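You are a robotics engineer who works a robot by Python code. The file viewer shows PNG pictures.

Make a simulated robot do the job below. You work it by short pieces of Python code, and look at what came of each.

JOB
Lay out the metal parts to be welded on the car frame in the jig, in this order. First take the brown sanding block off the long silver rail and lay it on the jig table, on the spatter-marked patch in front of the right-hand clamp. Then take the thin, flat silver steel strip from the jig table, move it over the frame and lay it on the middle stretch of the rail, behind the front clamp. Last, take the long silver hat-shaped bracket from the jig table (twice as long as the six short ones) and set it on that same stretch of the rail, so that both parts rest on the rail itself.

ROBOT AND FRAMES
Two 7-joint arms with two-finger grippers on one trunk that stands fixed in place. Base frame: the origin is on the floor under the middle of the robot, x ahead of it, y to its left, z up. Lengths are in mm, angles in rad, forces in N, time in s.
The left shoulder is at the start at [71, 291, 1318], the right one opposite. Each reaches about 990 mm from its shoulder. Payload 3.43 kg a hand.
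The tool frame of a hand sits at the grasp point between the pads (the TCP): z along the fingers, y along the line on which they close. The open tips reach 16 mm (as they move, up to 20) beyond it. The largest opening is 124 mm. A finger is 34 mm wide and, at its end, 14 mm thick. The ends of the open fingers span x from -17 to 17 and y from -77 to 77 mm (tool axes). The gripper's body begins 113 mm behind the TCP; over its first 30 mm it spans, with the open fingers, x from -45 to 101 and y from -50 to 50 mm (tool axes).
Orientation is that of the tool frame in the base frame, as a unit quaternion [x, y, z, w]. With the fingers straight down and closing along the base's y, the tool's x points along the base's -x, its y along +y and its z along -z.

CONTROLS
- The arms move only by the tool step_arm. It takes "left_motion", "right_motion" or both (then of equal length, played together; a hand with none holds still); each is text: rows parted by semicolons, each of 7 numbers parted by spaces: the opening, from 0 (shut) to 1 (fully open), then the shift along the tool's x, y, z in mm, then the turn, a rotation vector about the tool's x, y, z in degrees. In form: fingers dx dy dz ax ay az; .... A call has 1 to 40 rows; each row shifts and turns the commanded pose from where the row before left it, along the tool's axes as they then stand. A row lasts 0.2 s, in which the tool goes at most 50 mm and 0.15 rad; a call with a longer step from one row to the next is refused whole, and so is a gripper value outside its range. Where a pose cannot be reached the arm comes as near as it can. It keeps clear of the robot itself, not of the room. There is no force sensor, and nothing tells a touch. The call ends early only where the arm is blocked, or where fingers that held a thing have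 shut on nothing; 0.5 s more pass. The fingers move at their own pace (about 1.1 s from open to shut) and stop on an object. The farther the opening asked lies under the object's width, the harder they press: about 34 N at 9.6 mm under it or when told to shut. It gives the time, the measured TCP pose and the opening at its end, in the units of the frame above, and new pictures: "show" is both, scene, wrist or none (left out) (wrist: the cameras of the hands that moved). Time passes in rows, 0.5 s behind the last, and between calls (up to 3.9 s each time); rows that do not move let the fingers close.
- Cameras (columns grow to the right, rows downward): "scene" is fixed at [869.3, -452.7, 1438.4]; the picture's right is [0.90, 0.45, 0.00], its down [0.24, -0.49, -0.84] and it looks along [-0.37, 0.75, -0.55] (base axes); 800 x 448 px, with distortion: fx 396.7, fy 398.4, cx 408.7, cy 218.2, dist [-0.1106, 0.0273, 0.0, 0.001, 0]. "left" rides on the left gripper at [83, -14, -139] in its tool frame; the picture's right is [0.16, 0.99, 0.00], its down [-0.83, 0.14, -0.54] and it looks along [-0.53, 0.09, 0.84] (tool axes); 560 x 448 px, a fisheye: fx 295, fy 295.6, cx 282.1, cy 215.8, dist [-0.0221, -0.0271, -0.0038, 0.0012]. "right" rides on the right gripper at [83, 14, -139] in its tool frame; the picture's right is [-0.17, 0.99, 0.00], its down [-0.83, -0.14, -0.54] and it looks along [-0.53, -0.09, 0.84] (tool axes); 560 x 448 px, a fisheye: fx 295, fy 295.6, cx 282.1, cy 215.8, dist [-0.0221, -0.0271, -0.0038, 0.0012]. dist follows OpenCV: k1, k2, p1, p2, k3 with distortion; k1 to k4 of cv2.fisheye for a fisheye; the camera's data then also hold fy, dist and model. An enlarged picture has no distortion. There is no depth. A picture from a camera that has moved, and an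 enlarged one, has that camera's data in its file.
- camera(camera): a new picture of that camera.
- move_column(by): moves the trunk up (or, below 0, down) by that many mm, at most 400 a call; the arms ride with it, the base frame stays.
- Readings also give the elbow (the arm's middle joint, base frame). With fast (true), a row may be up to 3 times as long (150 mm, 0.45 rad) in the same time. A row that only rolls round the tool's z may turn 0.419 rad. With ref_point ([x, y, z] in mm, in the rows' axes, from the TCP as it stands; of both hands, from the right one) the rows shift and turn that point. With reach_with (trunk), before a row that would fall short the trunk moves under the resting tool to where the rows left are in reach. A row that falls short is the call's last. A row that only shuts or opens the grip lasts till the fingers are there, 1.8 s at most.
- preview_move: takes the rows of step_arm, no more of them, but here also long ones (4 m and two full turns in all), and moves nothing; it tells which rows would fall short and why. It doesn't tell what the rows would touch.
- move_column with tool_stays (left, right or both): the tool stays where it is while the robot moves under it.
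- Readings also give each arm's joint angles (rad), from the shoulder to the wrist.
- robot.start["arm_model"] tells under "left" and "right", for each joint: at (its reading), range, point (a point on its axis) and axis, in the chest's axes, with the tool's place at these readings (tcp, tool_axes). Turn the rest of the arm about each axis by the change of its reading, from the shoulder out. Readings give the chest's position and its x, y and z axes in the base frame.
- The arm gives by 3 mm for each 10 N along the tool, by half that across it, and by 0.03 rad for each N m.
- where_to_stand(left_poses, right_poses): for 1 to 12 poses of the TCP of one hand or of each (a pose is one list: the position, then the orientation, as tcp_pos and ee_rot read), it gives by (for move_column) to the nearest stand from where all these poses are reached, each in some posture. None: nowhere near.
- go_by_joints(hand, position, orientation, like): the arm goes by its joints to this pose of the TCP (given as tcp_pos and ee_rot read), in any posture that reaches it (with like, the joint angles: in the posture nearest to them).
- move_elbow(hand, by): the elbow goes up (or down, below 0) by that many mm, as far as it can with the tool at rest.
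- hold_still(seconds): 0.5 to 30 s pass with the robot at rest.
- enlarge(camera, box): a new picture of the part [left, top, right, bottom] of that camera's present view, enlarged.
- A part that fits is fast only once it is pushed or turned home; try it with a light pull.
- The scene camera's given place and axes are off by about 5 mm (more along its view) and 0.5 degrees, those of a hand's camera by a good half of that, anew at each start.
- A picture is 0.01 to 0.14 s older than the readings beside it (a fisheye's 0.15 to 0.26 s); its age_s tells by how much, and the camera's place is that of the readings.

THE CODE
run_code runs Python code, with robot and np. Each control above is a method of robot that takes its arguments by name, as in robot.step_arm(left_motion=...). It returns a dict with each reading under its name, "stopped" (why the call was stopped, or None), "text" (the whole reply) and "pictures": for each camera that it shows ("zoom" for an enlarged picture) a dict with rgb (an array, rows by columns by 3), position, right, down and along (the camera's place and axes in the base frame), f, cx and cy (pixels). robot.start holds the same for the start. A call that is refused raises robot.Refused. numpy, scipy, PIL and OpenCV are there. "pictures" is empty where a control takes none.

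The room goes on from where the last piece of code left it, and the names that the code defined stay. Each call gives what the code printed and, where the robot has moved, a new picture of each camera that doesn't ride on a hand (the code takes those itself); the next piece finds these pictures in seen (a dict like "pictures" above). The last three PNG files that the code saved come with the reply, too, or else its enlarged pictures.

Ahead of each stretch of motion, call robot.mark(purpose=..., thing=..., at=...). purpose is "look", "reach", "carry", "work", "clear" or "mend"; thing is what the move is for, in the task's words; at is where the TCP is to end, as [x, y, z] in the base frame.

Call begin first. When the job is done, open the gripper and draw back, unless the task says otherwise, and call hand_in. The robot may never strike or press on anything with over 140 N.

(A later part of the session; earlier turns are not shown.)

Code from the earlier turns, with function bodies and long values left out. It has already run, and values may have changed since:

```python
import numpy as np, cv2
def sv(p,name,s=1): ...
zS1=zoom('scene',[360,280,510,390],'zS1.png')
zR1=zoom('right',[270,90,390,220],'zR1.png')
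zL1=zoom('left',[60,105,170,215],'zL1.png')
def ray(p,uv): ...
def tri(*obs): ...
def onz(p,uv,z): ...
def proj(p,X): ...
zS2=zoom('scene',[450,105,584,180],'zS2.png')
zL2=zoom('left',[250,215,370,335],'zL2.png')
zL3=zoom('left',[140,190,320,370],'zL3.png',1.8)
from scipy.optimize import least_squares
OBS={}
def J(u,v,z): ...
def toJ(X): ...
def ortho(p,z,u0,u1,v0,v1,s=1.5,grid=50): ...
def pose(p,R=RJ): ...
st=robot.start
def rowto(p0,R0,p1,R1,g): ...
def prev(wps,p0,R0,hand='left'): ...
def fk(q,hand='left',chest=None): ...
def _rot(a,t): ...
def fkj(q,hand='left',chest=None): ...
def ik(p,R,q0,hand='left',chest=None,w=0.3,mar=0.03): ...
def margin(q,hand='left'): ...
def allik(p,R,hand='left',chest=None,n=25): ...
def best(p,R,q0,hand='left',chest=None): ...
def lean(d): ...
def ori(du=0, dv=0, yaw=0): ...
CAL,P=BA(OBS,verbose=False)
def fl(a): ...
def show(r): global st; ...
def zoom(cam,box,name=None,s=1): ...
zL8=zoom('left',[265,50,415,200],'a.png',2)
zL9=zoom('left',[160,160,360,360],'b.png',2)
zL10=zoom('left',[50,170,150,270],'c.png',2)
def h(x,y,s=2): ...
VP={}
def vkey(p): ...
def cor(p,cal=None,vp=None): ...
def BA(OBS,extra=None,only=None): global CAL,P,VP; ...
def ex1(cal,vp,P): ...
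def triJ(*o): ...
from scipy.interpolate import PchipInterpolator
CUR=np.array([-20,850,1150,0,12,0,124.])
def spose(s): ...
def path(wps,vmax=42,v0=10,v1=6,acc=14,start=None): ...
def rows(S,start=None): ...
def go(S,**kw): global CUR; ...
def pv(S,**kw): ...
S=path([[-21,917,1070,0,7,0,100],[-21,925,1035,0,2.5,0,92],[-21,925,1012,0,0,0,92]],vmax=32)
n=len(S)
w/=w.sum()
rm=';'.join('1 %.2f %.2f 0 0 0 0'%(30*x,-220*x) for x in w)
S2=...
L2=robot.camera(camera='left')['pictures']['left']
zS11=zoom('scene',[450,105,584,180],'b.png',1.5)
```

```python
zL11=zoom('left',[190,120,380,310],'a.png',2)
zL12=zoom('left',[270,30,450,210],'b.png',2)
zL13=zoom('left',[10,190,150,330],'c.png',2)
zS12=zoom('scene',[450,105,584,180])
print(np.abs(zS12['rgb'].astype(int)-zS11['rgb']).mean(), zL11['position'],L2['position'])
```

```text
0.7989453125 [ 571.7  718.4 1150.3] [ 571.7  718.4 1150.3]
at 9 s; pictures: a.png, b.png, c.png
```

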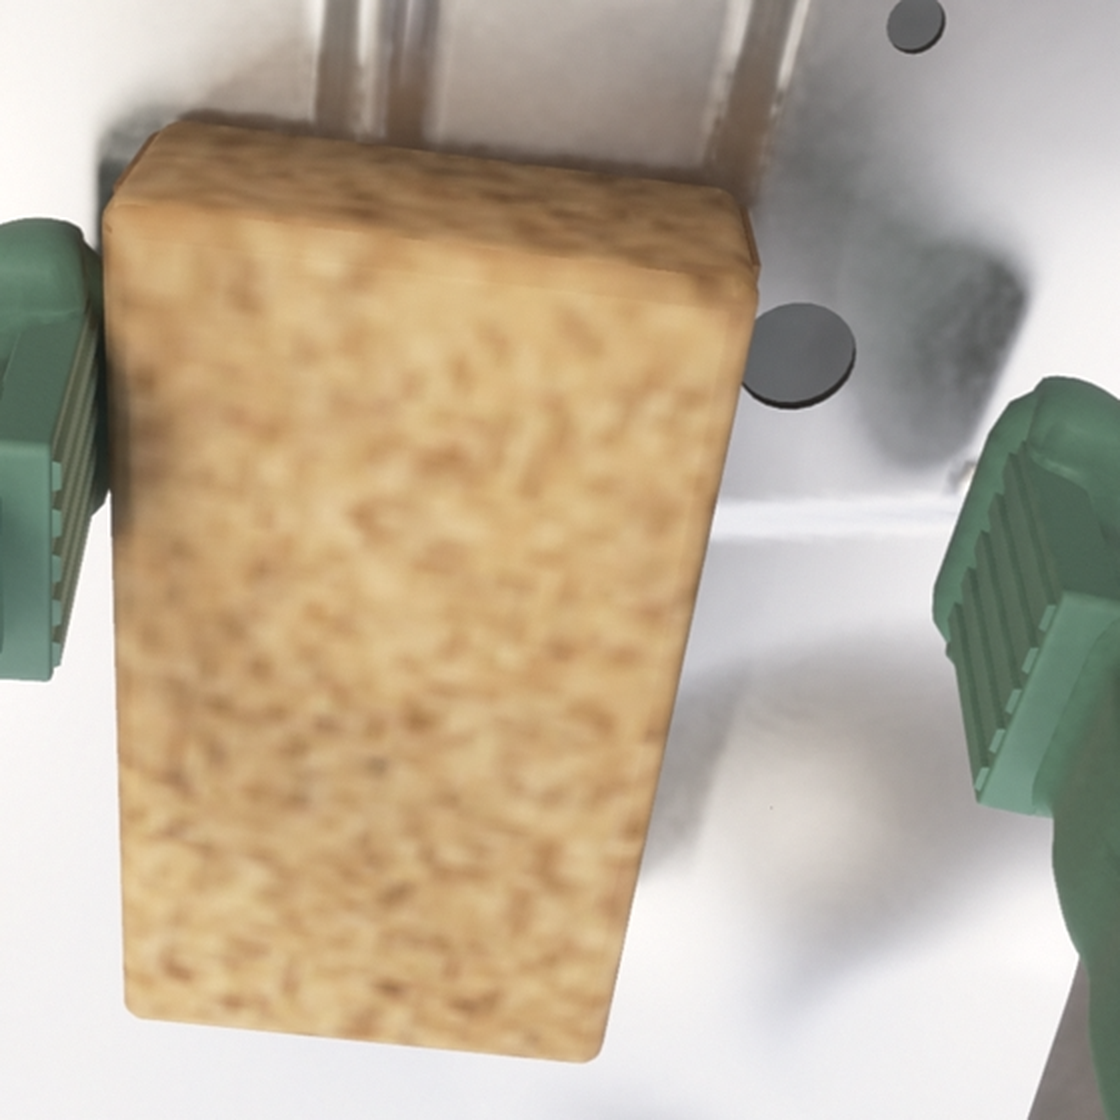

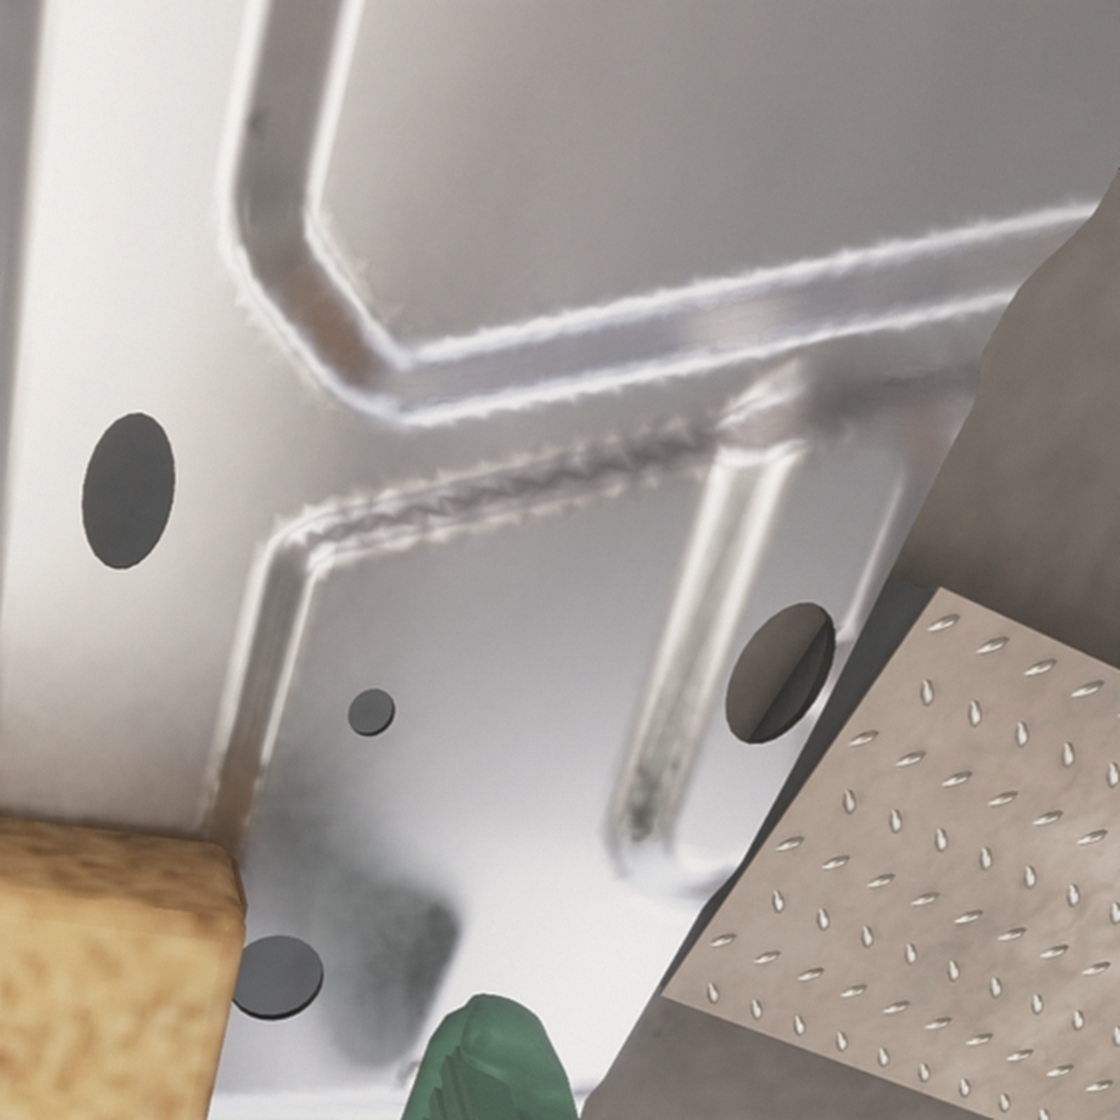

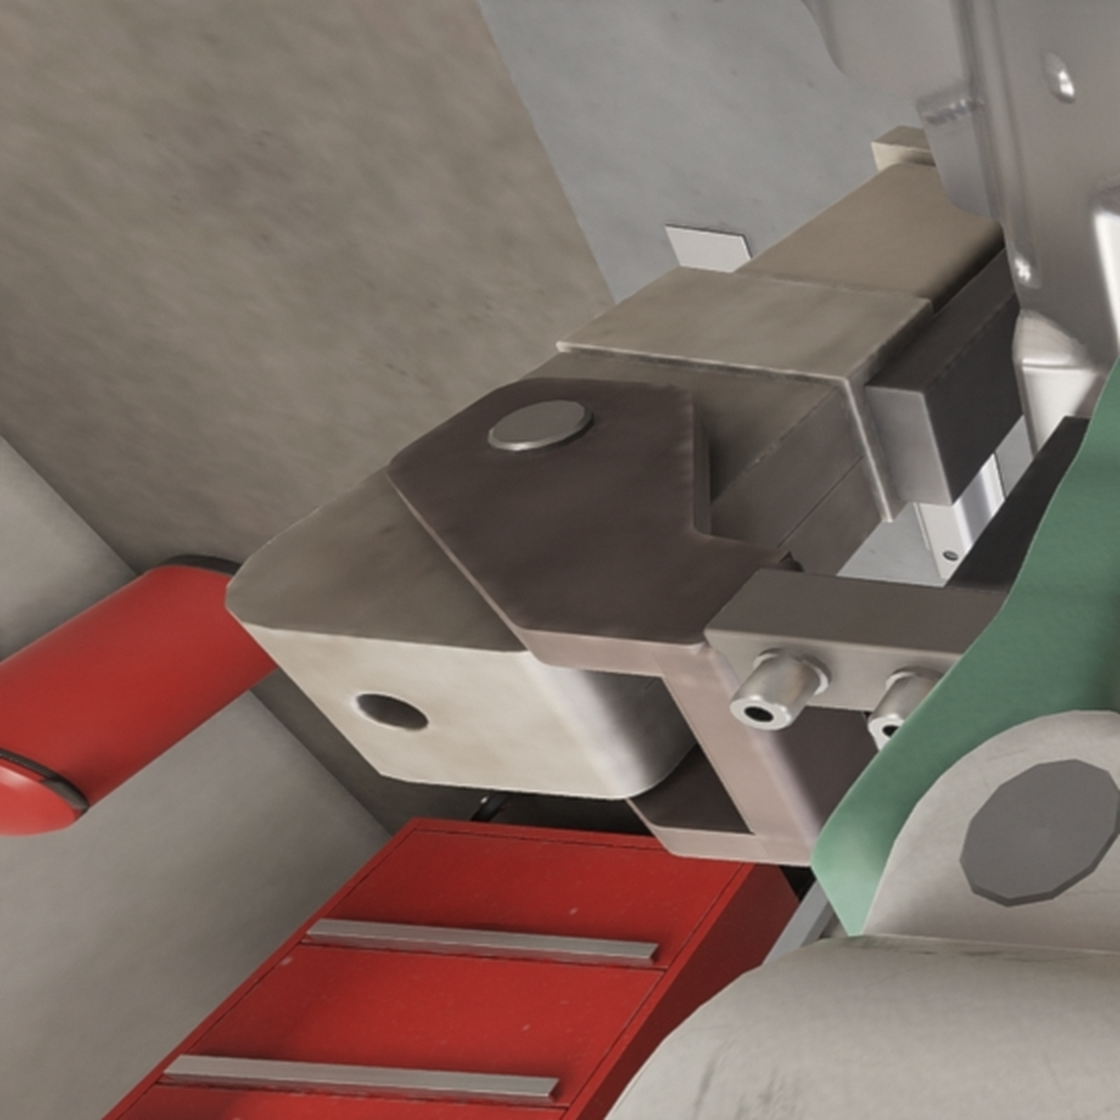

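```python
OBS['rhole2'].append((zL12,h(128.5,490.5)));OBS['rhole'].append((zL12,h(780.5,673)))
OBS['clamphole'].append((zL13,h(392,712)));OBS['bolt1'].append((zL13,h(759,712)))
OBS['strip0'].append((zL13,h(665,226)));OBS['strip1'].append((zL13,h(743,236)))
OBS['cpin']=[(zL13,h(538,423)),(zL10,h(775,394))]
BA(OBS,ex1)
C=[]
for o in [((zS11,h(498,260,1.5)),(zL11,h(757,296))),((zS11,h(680,374,1.5)),(zL11,h(600,1063))),((zS11,h(513,404,1.5)),(zL11,h(125,1018)))]: C.append(triJ(*o));print(C[-1])
print(toJ(onz(cor(zL11),h(103,215),C[0][0][2])))
print(toJ(onz(cor(zS11),h(508,481,1.5),983)),toJ(onz(cor(zS11),h(508,481,1.5),985)))
```

```text
{'S': array([  3.17,   1.41, -12.09,   0.23,   0.04,  -0.7 ]), 'L': array([-0.23,  0.02, -2.04, -0.23, -0.11, -0.14]), 'R': array([ 2.93, -0.42, -0.4 ,  0.06,  0.11,  0.04])} 31.101930249414448 [1.45 1.27 2.26 0.13 0.13 0.14]
strip0 [220.3 462.8 700.8] sd [1.5 1.6 2.5] [0.2, 0.2, 0.2, 0.3, 0.6]
strip1 [220.3 502.3 700.8] sd [1.5 1.6 2.5] [0.1, 0.4, 0.6, 0.2, 0.3]
strip2 [319.8 502.7 700.8] sd [1.6 1.7 2.5] [0.5, 0.2, 0.4]
strip3 [320.1 463.4 700.8] sd [1.6 1.7 2.5] [0.2, 0.3, 0.2, 0.2]
hole0 [379.3 583.6 721.2] sd [1.7 1.7 2.5] [0.2, 0.2, 0.1]
hole1 [441.  583.9 721.2] sd [1.8 1.7 2.5] [0.1, 0.3, 0.4]
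spot [427.9 528.5 699.7] sd [1.7 1.8 2.6] [0.1, 0.1, 0.2]
bnr [ 31.4 896.5 983.9] sd [1.4 1.6 2.2] [0.7, 0.8, 1.3, 1.0]
bnl [-75.  895.6 986. ] sd [1.4 1.8 2.3] [0.6, 1.3, 0.3, 0.6]
bolt1 [  95.1  778.1 1038.4] sd [1.2 1.3 2. ] [0.3, 0.1, 0.5, 0.5, 0.6]
bolt2 [  97.1  804.2 1038.6] sd [1.3 1.3 2.1] [0.9, 1.1, 0.3, 0.2]
rhole [ -83.7 1003.6  989.1] sd [1.6 2.  2.4] [0.5, 1.4, 1.1, 0.3]
dot [108.6 963.6 985.4] sd [1.6 1.7 2.3] [0.5, 0.3, 0.4]
lb1 [-280.8  874.  1067.3] sd [1.6 2.2 2.4] [0.1, 0.1]
lb2 [-280.7  901.8 1066.9] sd [1.7 2.3 2.5] [0.2, 0.3]
lb3 [-293.5  938.9 1091.2] sd [1.7 2.4 2.5] [0.1, 0.1]
lb4 [-324.4  938.2 1091.4] sd [1.8 2.5 2.5] [0.3, 0.4]
pin [-258.8  761.2 1020.8] sd [1.6 1.9 2.4] [0.1, 0.1]
domehole [-189.8  617.8  940.3] sd [1.7 1.9 2.6] [0.6, 0.6]
clamphole [ 132.6  679.9 1024.8] sd [1.2 1.2 2. ] [1.3, 0.4, 0.4, 0.1]
rhole2 [-89.2 921.2 982. ] sd [1.4 1.8 2.3] [0.5, 0.5, 0.2]
dot2 [201.9 942.2 980.7] sd [2.8 1.7 3. ] [0.3, 0.3]
cpin [ 86.7 686.5 976.2] sd [1.2 1.4 2.1] [0.2, 0.1]
(array([ -49. ,  941.9, 1012.6]), [0.0, 0.0])
(array([  58.3,  947.3, 1012.2]), [0.2, 0.2])
(array([  61.2,  885.2, 1010.7]), [1.2, 1.2])
[ -46.7  881.3 1012.6]
[ 60.4 887.1 983. ] [ 64.2 884.5 985. ]
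at 9 s; pictures: none, as the robot has not moved
```

```python
S=np.array([[-17,920,1012,0,0,.6,90],[-9,916,1011,0,0,1.4,86],[0,914,1010,0,0,2.2,80],[5,913.5,1009.5,0,0,2.6,74],[5,913.5,1009.5,0,0,2.6,50]])
robot.mark(purpose='reach',thing='brown sanding block',at=fl(J(*S[-1,:3])))
r=go(S)
L3=robot.camera(camera='left')['pictures']['left'];L3['cam']='L';sv(L3,'a.png',2)
zS13=zoom('scene',[450,105,584,180],'b.png',1.5)
S2=path([[6,909,1040,0,3,2.6,50],[25,850,1098,0,8,2,50],[130,690,1108,0,5,1,50],[275,555,1080,0,0,0,50],[365,510,920,0,0,0,50],[382,510,775,0,0,0,50]],v0=5,acc=7,vmax=40)
pv(S2)
```

```text
clock: 11.3
left_tcp_pos: [649.5, 642.5, 1009.7]
left_ee_rot: [0.361, 0.932, 0.001, 0.002]
left_finger_gap: 61.8
left_joint angles: [2.215, 0.641, -2.426, 0.564, -1.272, 0.7, 0.792]
left_elbow: [390.8, 503.8, 1356.8]
right_tcp_pos: [397.5, -151.4, 1239.3]
right_ee_rot: [0.0, 1.0, 0.001, 0.001]
right_finger_gap: 123.9
right_joint angles: [2.834, 0.464, -1.728, 2.171, -1.314, 0.717, -2.969]
right_elbow: [320.2, -434.5, 1574.9]
left joints allow a turn about the tool's z of: [3.84, -2.443]
trunk travel left (down, up): [-472.0, 119.0]
chest position: [53.1, -0.3, 1327.1]
chest axes: [[0.9015, 0.0, -0.4328], [0.0, 1.0, 0.0], [0.4328, 0.0, 0.9015]]
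J [   4.9  913.6 1009.7] rot vs RJ [-0.2 -0.2 -2.7] stopped None
cmd [   5.   913.5 1009.5    0.     0.     2.6   50. ]
28 every row is in reach
at 11 s; pictures: scene, a.png, b.png
```

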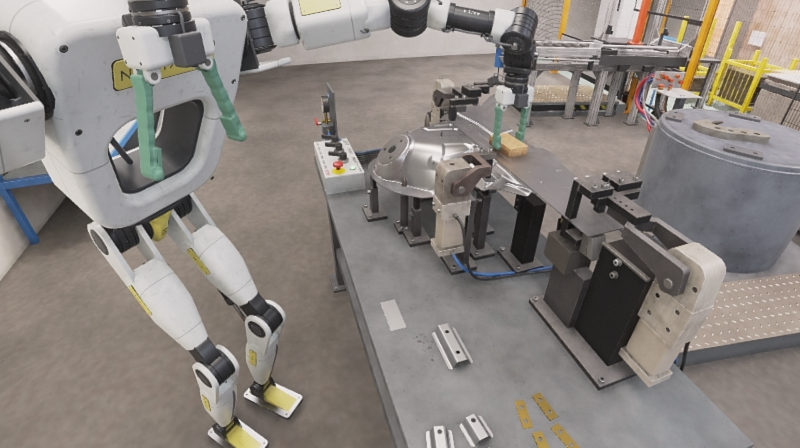

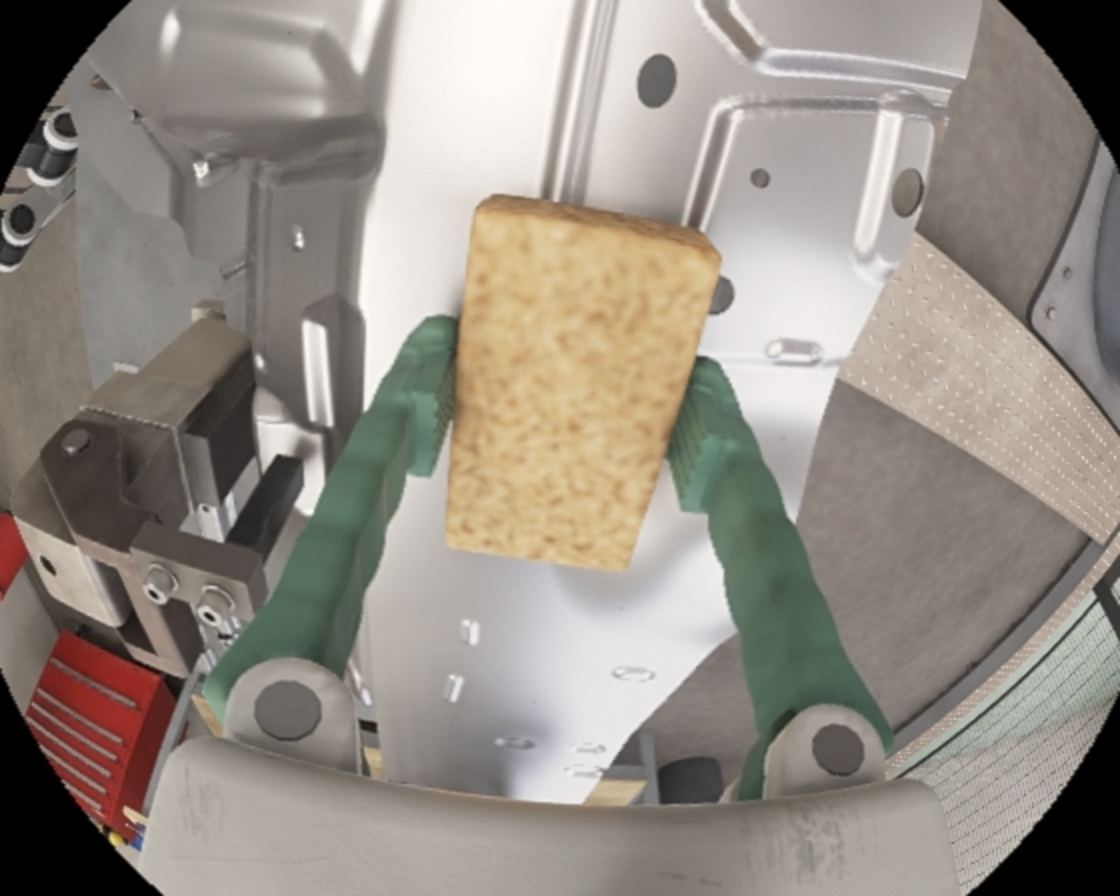

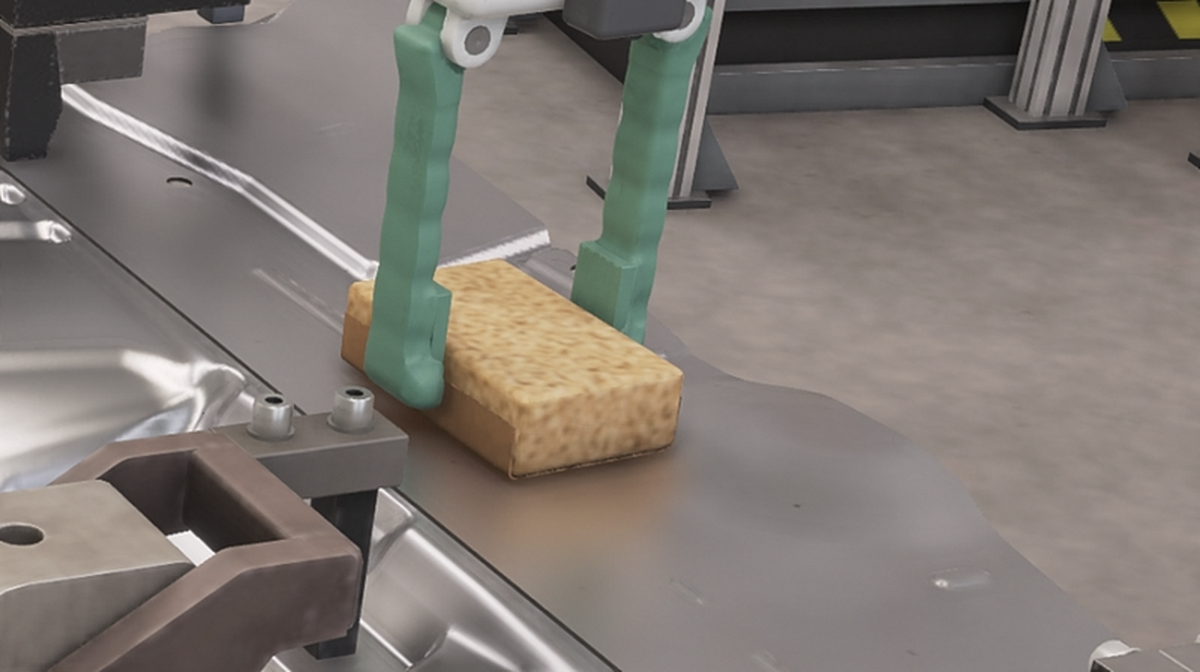

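```python
S2=path([[6,908,1040,0,4,2.6,50],[22,850,1108,0,10,2,50],[130,690,1125,0,6,1,50],[275,555,1090,0,0,0,50],[365,510,920,0,0,0,50],[382,510,780,0,0,0,50]],v0=4,acc=5,vmax=40)
def margins(S,q=None,step=2):
    q=np.array(q if q is not None else st['left_joint angles']);o=[]
    for s in list(S[::step])+[S[-1]]:
        q,m,e=best(*spose(s),q);o.append(round(m,2))
    print(o)
margins(S2);pv(S2)
robot.mark(purpose='carry',thing='brown sanding block',at=fl(J(382,511,726)))
r=go(S2)
L4=robot.camera(camera='left')['pictures']['left'];L4['cam']='L';sv(L4,'a.png',2)
zS14=zoom('scene',[360,270,510,380],'b.png',1.5)
R4=robot.camera(camera='right')['pictures']['right'];R4['cam']='R';sv(R4,'c.png',2)
```

```text
[np.float64(0.18), np.float64(0.2), np.float64(0.19), np.float64(0.17), np.float64(0.18), np.float64(0.22), np.float64(0.26), np.float64(0.33), np.float64(0.37), np.float64(0.4), np.float64(0.41), np.float64(0.41), np.float64(0.42), np.float64(0.42), np.float64(0.4), np.float64(0.39), np.float64(0.39)]
31 every row is in reach
clock: 17.9
left_tcp_pos: [630.6, 89.7, 779.8]
left_ee_rot: [0.383, 0.924, 0.0, 0.001]
left_finger_gap: 61.8
left_joint angles: [1.869, -0.031, -2.176, 0.927, -0.986, 0.218, 1.857]
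left_elbow: [449.1, 251.3, 1243.8]
right_tcp_pos: [397.6, -151.4, 1239.3]
right_ee_rot: [0.0, 1.0, 0.001, 0.001]
right_finger_gap: 123.9
right_joint angles: [2.833, 0.464, -1.73, 2.171, -1.314, 0.714, -2.967]
right_elbow: [323.0, -434.4, 1574.5]
left joints allow a turn about the tool's z of: [5.061, -4.538]
trunk travel left (down, up): [-472.0, 119.0]
chest position: [53.3, -0.4, 1326.5]
chest axes: [[0.902, 0.0, -0.4317], [0.0, 1.0, 0.0], [0.4317, 0.0, 0.902]]
J [382.5 509.3 779.8] rot vs RJ [-0.  -0.1  0. ] stopped None
cmd [382. 510. 780.   0.   0.   0.  50.]
at 18 s; pictures: scene, a.png, b.png, c.png
```

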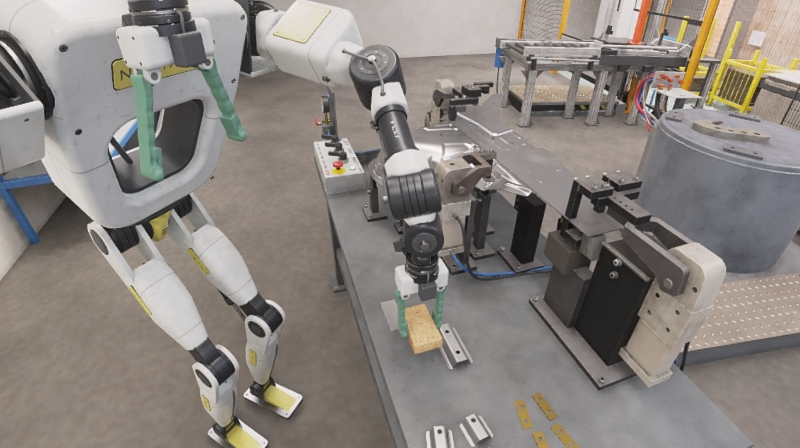

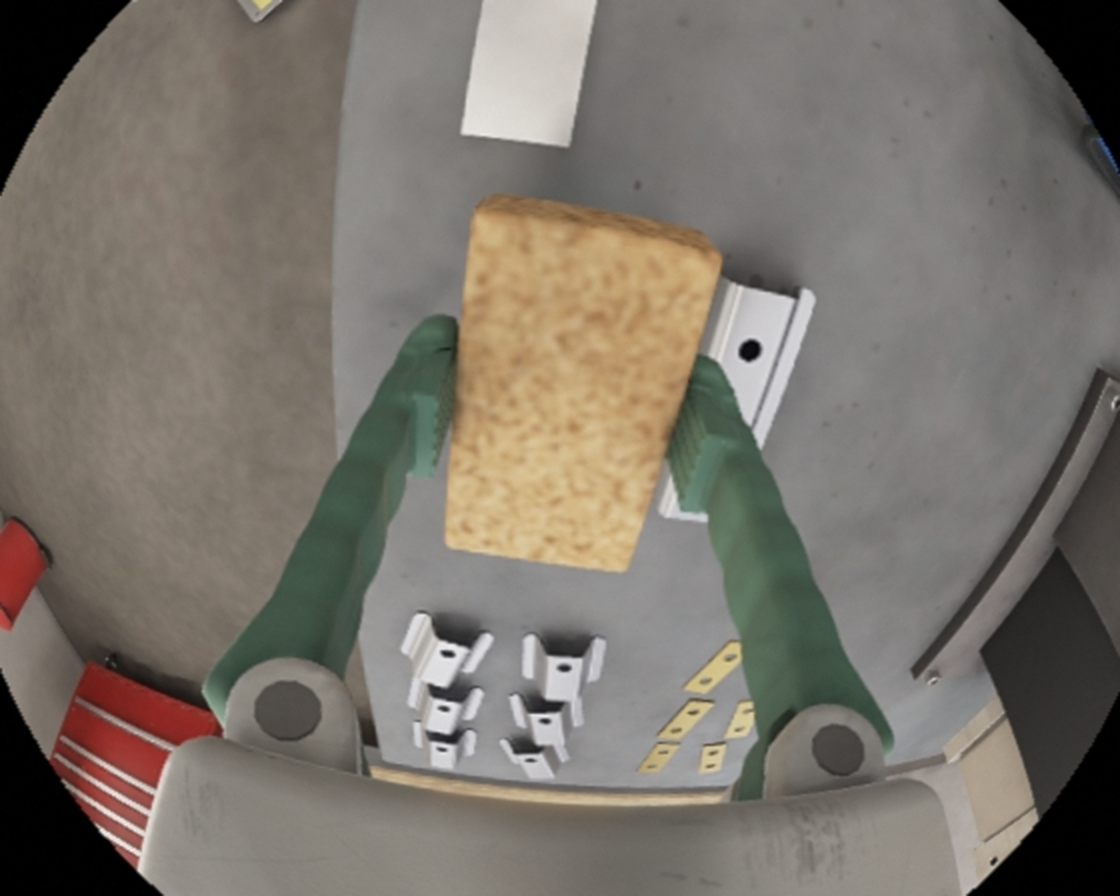

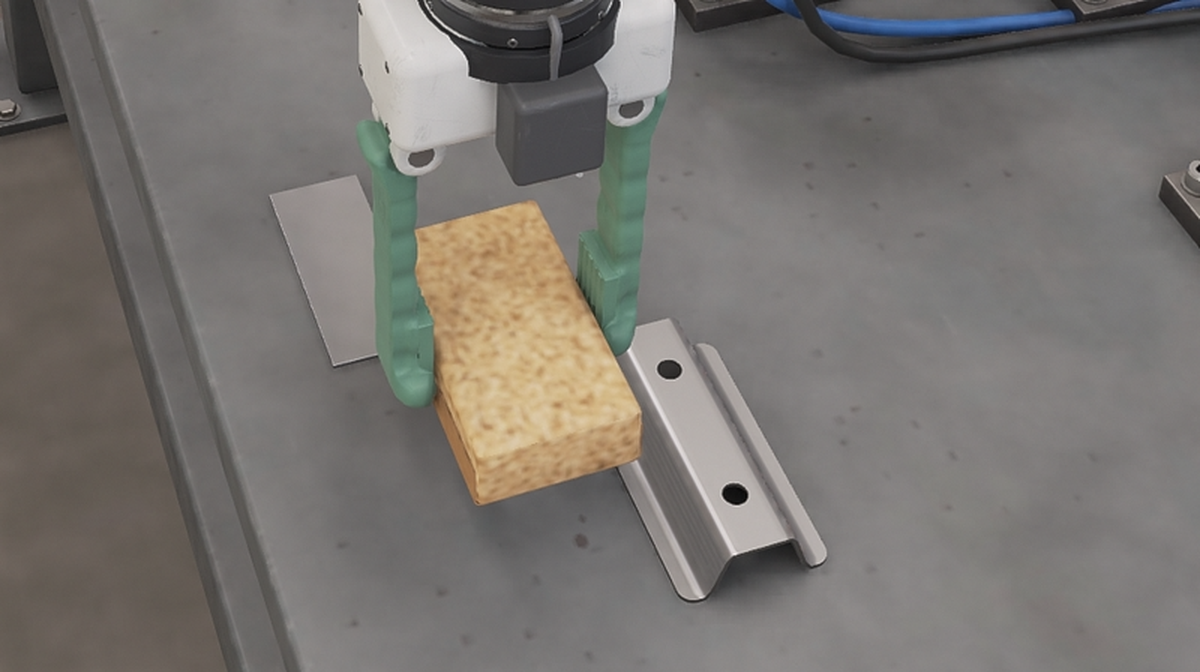

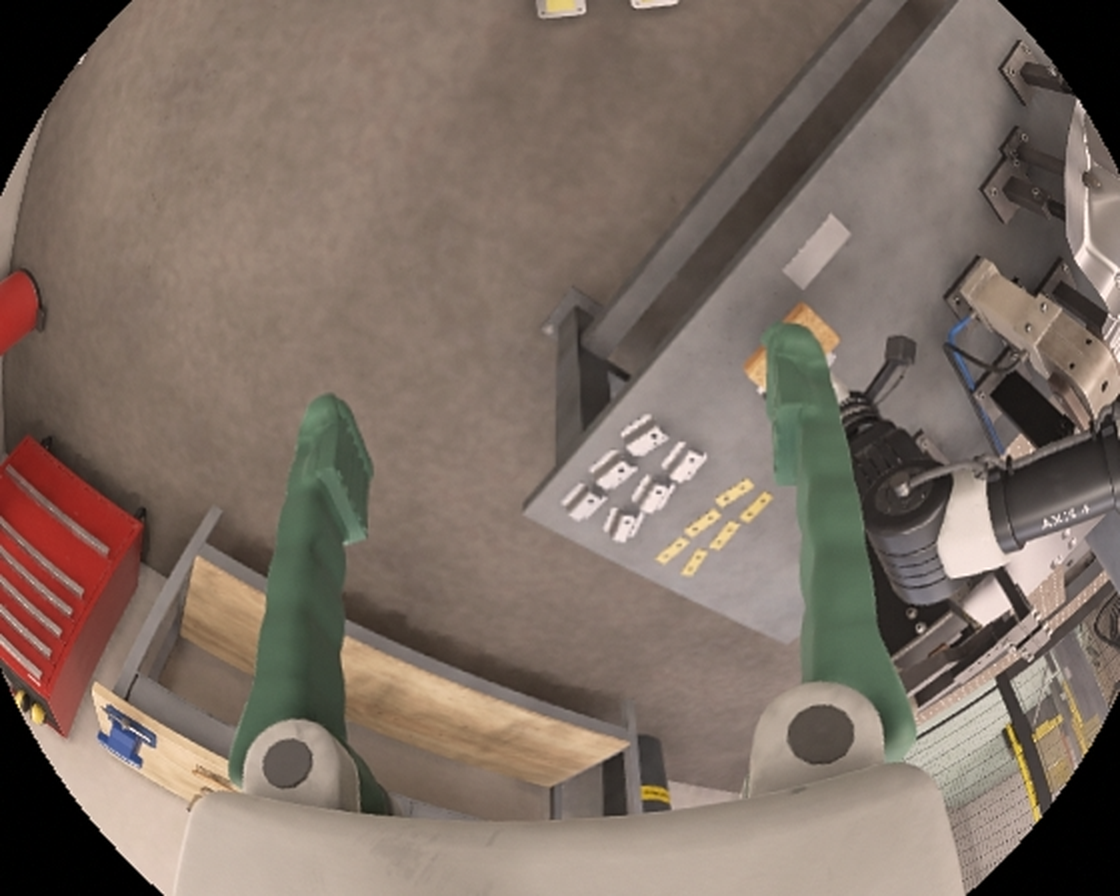

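```python
zL14=zoom('left',[215,10,425,220],'a.png',2)
zR5=zoom('right',[360,90,460,190],'b.png',2)
zS15=zoom('scene',[460,115,594,190],'c.png',1.6)
```

```text
at 18 s; pictures: a.png, b.png, c.png
```

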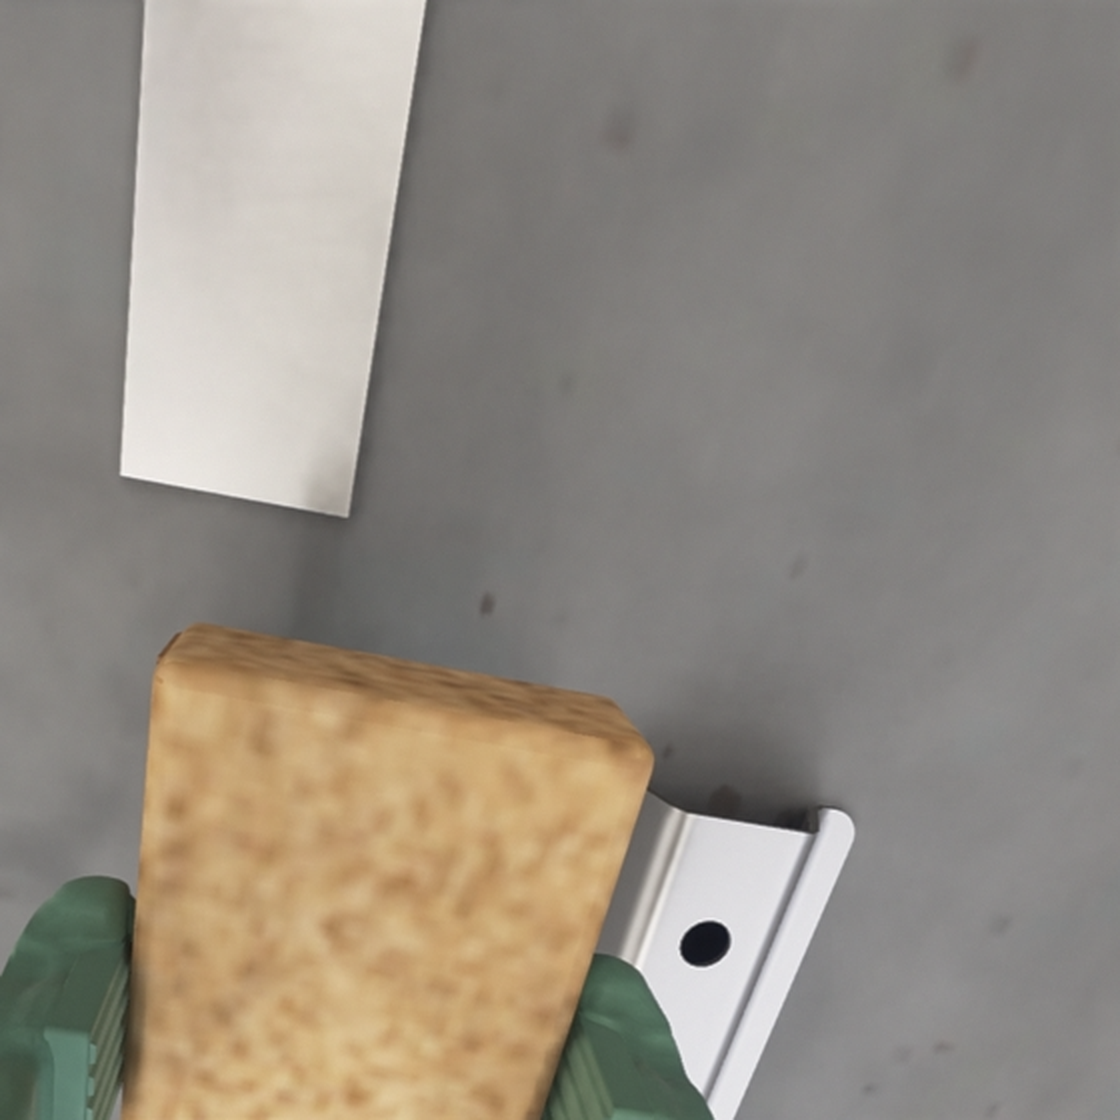

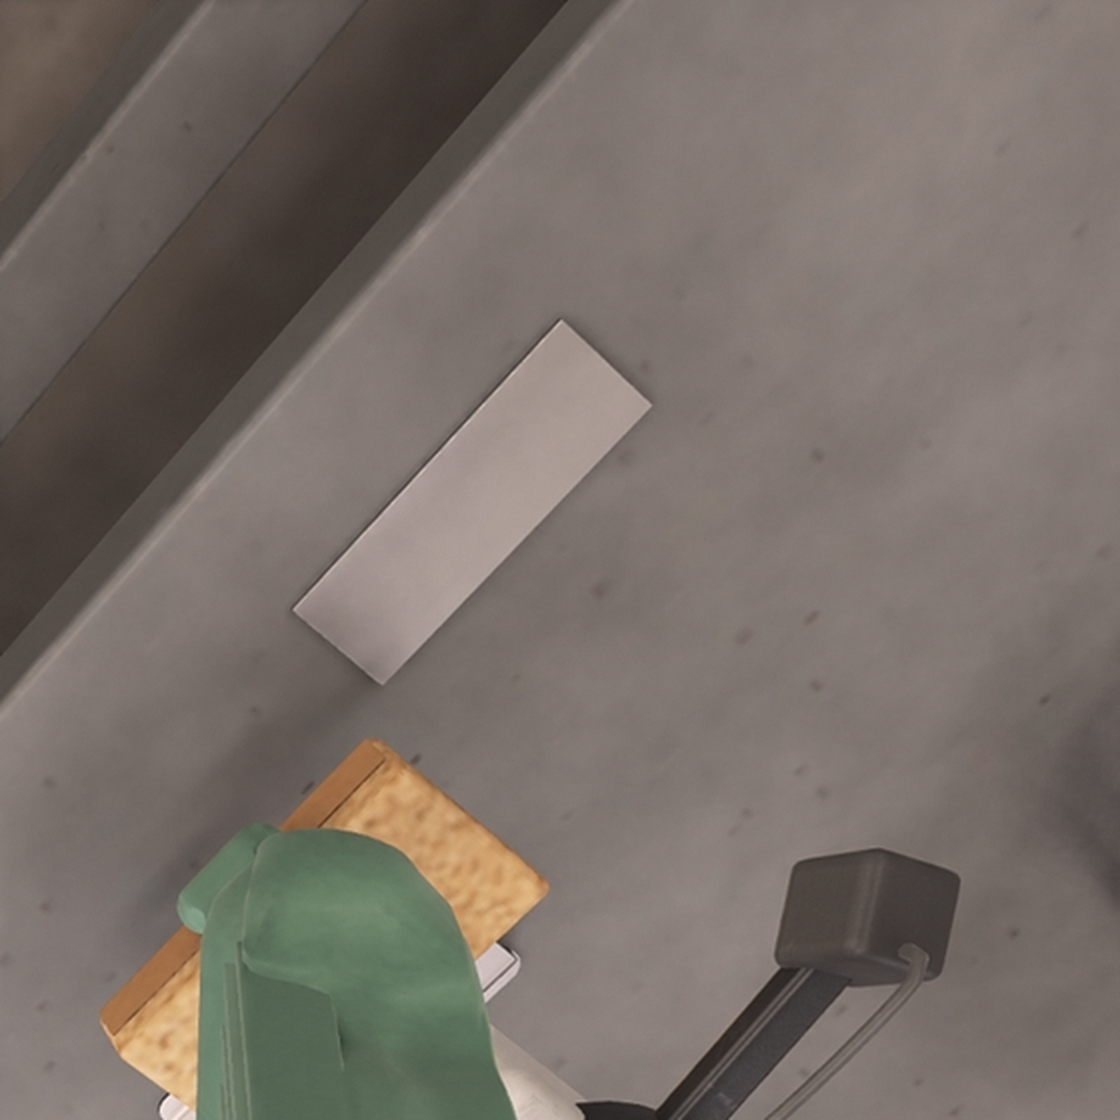

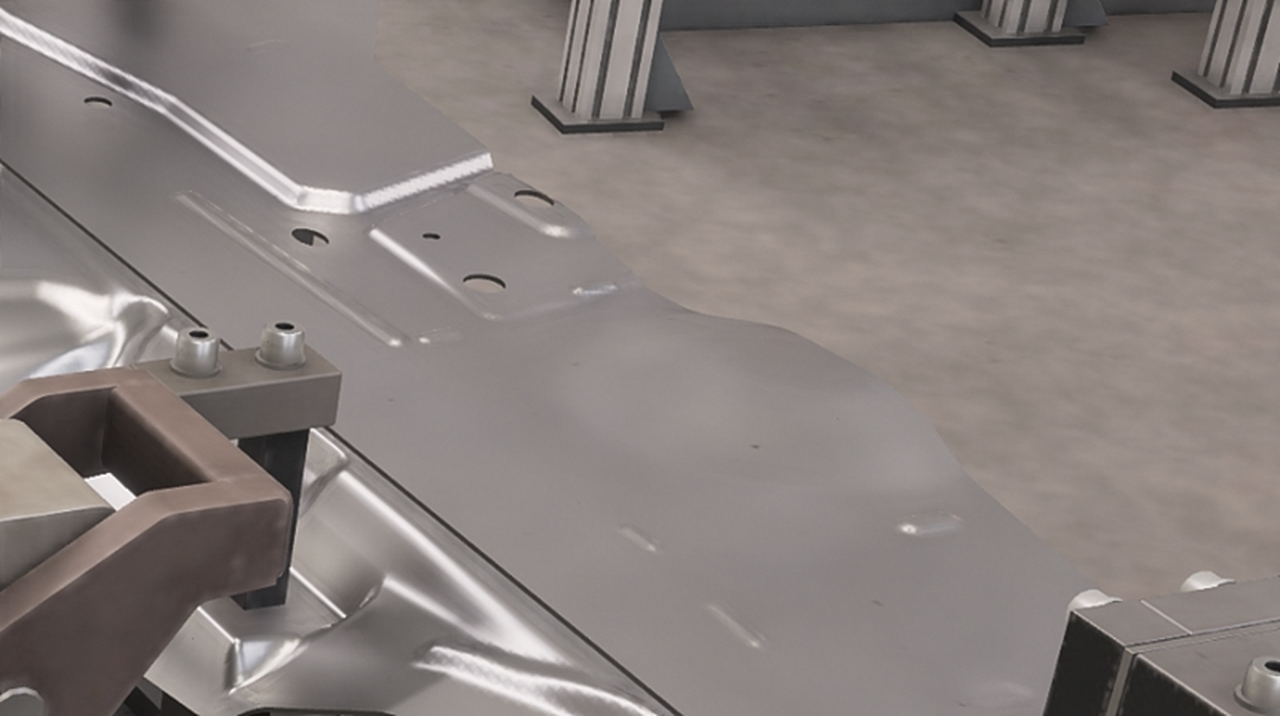

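```python
OBS['strip3']+=[(zL14,h(121,475)),(zR5,h(293,610))];OBS['strip2']+=[(zL14,h(349,517)),(zR5,h(382,685))]
OBS['strip0'].append((zR5,h(562,319)));OBS['strip1'].append((zR5,h(652,405)))
OBS['hole0'].append((zL14,h(705,943.5)))
OBS['spot2']=[(zL14,h(487,603)),(zS1,(333,190)),(zR1,(227,298)),(zL1,(322,309))]
OBS['rhole2'].append((zS15,h(310,237,1.6)))
OBS['rhole3']=[(zS15,h(431,236,1.6)),(zL12,h(371.5,712))]
OBS['dot2'].append((zS15,h(877,602,1.6)))
OBS['dot3']=[(zS15,h(391,399,1.6)),(zL8,h(54,949)),(zL9,h(634,77))]
BA(OBS,ex1)
for o in [((zS14,h(535,200,1.5)),(zL14,h(654,760)),(zR5,h(551,887))),((zS14,h(642,412,1.5)),(L4,h(627,572))),((zS14,h(476,460,1.5)),(L4,h(445,547))),((zL14,h(190,624)),(zR5,h(366,740))),((zS14,h(478,505,1.5)),(zR5,h(99,1017)))]: print(triJ(*o))
```

```text
{'S': array([  0.76,   1.48, -11.74,   0.24,   0.15,  -0.53]), 'L': array([ 0.42,  0.87, -1.25, -0.21, -0.23, -0.  ]), 'R': array([ 3.43, -0.68, -0.71,  0.12,  0.01,  0.1 ])} 35.37018531230578 [1.15 1.16 1.95 0.12 0.11 0.1 ]
strip0 [219.4 462.  701. ] sd [1.2 1.3 2. ] [0.1, 0.2, 0.2, 0.4, 0.7, 0.2]
strip1 [219.6 501.5 701. ] sd [1.2 1.3 2. ] [0.1, 0.3, 0.7, 0.2, 0.3, 0.3]
strip2 [319.2 501.7 701. ] sd [1.2 1.3 2. ] [0.2, 0.5, 0.5, 0.3, 0.4]
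strip3 [319.3 462.2 701. ] sd [1.2 1.3 2. ] [0.1, 0.4, 0.4, 0.4, 0.3, 0.2]
hole0 [378.8 582.3 721.1] sd [1.3 1.3 2.1] [0.2, 0.2, 0.1, 0.0]
hole1 [440.5 582.4 721.1] sd [1.3 1.3 2.1] [0.1, 0.2, 0.4]
spot [427.2 527.  699.6] sd [1.3 1.3 2.1] [0.0, 0.2, 0.2]
bnr [ 32.2 896.5 983.6] sd [1.3 1.3 2.1] [0.8, 0.8, 1.4, 1.1]
bnl [-74.1 895.9 985.8] sd [1.3 1.3 2.1] [0.6, 1.3, 0.3, 0.6]
bolt1 [  95.6  778.  1038.2] sd [1.1 1.2 2. ] [0.3, 0.2, 0.5, 0.5, 0.6]
bolt2 [  97.7  804.  1038.4] sd [1.2 1.2 2. ] [0.9, 1.2, 0.2, 0.2]
rhole [ -82.5 1003.9  988.7] sd [1.4 1.4 2.2] [0.5, 1.5, 1.1, 0.3]
dot [109.7 963.4 984.9] sd [1.4 1.3 2.1] [0.5, 0.3, 0.4]
lb1 [-279.8  875.1 1067.2] sd [1.4 1.6 2.2] [0.1, 0.1]
lb2 [-279.7  902.9 1066.8] sd [1.4 1.7 2.2] [0.2, 0.3]
lb3 [-292.3  940.  1091. ] sd [1.4 1.7 2.3] [0.1, 0.1]
lb4 [-323.2  939.4 1091.3] sd [1.4 1.8 2.3] [0.3, 0.4]
pin [-258.3  762.3 1020.9] sd [1.3 1.5 2.2] [0.1, 0.1]
domehole [-189.9  618.6  940.5] sd [1.5 1.7 2.4] [0.6, 0.6]
clamphole [ 132.8  679.7 1024.7] sd [1.1 1.1 1.9] [1.3, 0.4, 0.4, 0.1]
rhole2 [-88.3 921.6 981.7] sd [1.3 1.3 2.1] [0.4, 0.6, 0.2, 0.2]
dot2 [201.9 941.1 981.1] sd [1.3 1.3 2.1] [0.4, 0.4, 0.1]
cpin [ 86.9 686.3 976.1] sd [1.1 1.3 2. ] [0.2, 0.1]
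spot2 [329.1 529.1 699.5] sd [1.3 1.3 2.1] [0.3, 0.7, 0.3, 0.1]
rhole3 [-69.  956.7 985.2] sd [1.3 1.3 2.2] [0.3, 0.1]
dot3 [ 39.2 880.  981.4] sd [1.3 1.3 2.1] [0.2, 0.1, 0.3]
(array([331.6, 541.5, 780.9]), [0.1, 0.8, 0.8])
(array([440.7, 541.3, 781.6]), [0.2, 0.2])
(array([441.1, 479.3, 780.1]), [0.2, 0.2])
(array([332. , 481. , 752.9]), [0.7, 0.7])
(array([439.5, 481. , 753.7]), [0.2, 0.2])
at 18 s; pictures: none, as the robot has not moved
```

```python
S=path([[378.5,511.5,752,0,0,0,50],[378,511.5,725.7,0,0,0,50]],v0=5,v1=2.5,acc=4,vmax=14)
robot.mark(purpose='carry',thing='brown sanding block',at=fl(J(*S[-1,:3])))
r=go(S)
L5=robot.camera(camera='left')['pictures']['left'];L5['cam']='L';sv(L5,'a.png',2)
zS16=zoom('scene',[360,280,510,390],'b.png',1.5)
```

```text
clock: 19.6
left_tcp_pos: [630.4, 93.2, 728.4]
left_ee_rot: [0.383, 0.924, -0.001, -0.001]
left_finger_gap: 61.8
left_joint angles: [1.738, -0.086, -2.175, 0.716, -0.969, 0.223, 1.74]
left_elbow: [433.5, 233.9, 1197.0]
right_tcp_pos: [396.3, -151.3, 1239.5]
right_ee_rot: [0.0, 1.0, 0.001, 0.001]
right_finger_gap: 123.9
right_joint angles: [2.833, 0.464, -1.73, 2.171, -1.314, 0.714, -2.967]
right_elbow: [323.0, -434.4, 1574.5]
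left joints allow a turn about the tool's z of: [5.061, -4.189]
trunk travel left (down, up): [-472.0, 119.0]
chest position: [52.6, -1.1, 1326.9]
chest axes: [[0.9022, 0.0, -0.4313], [0.0, 1.0, 0.0], [0.4313, 0.0, 0.9022]]
J [379.9 511.7 728.4] rot vs RJ [0.1 0.1 0. ] stopped None
cmd [378.  511.5 725.7   0.    0.    0.   50. ]
at 20 s; pictures: scene, a.png, b.png
```

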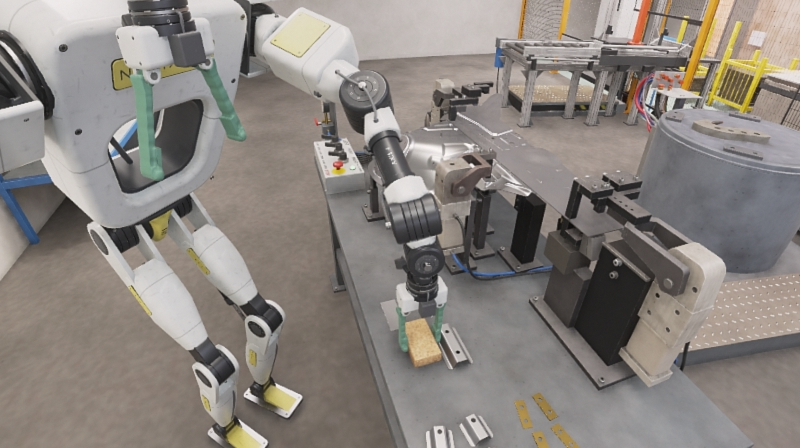

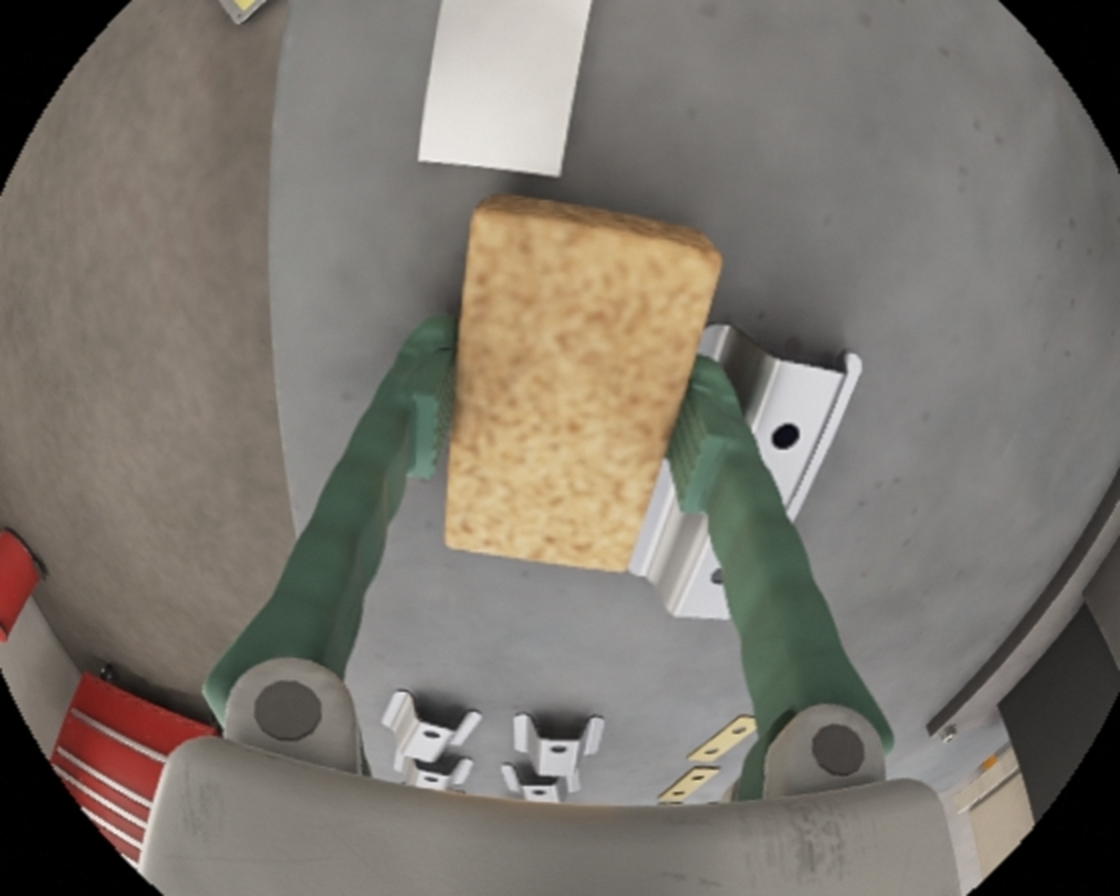

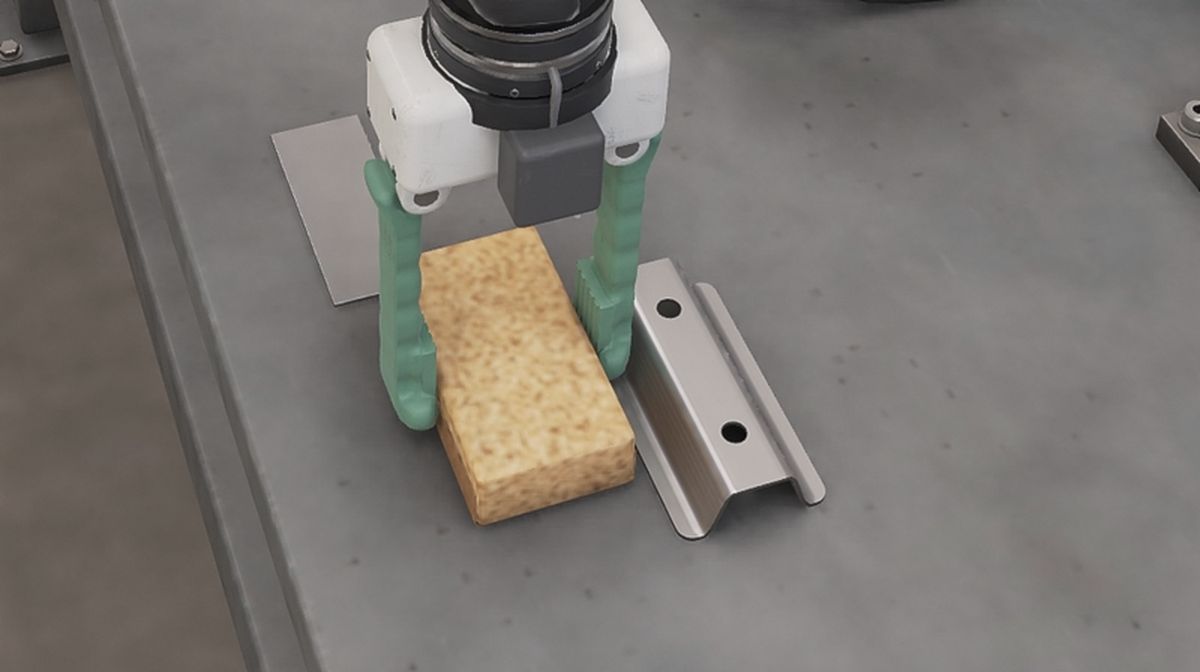

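```python
r=robot.camera(camera='left');print(r['text']);print(r['pictures']['left']['position'],L5['position'])
zS17=zoom('scene',[400,325,480,370],'b.png',1.5)
zR6=zoom('right',[355,130,425,200],'c.png',1.6)
print(toJ(onz(cor(zS16),h(479,526,1.5),699.5)),toJ(onz(cor(zS16),h(479,526,1.5),702)))
```

```text
taken
[562.5 144.1 866.2] [562.5 144.1 866.2]
[434.4 483.9 699.5] [436.2 483.3 702. ]
at 20 s; pictures: b.png, c.png
```

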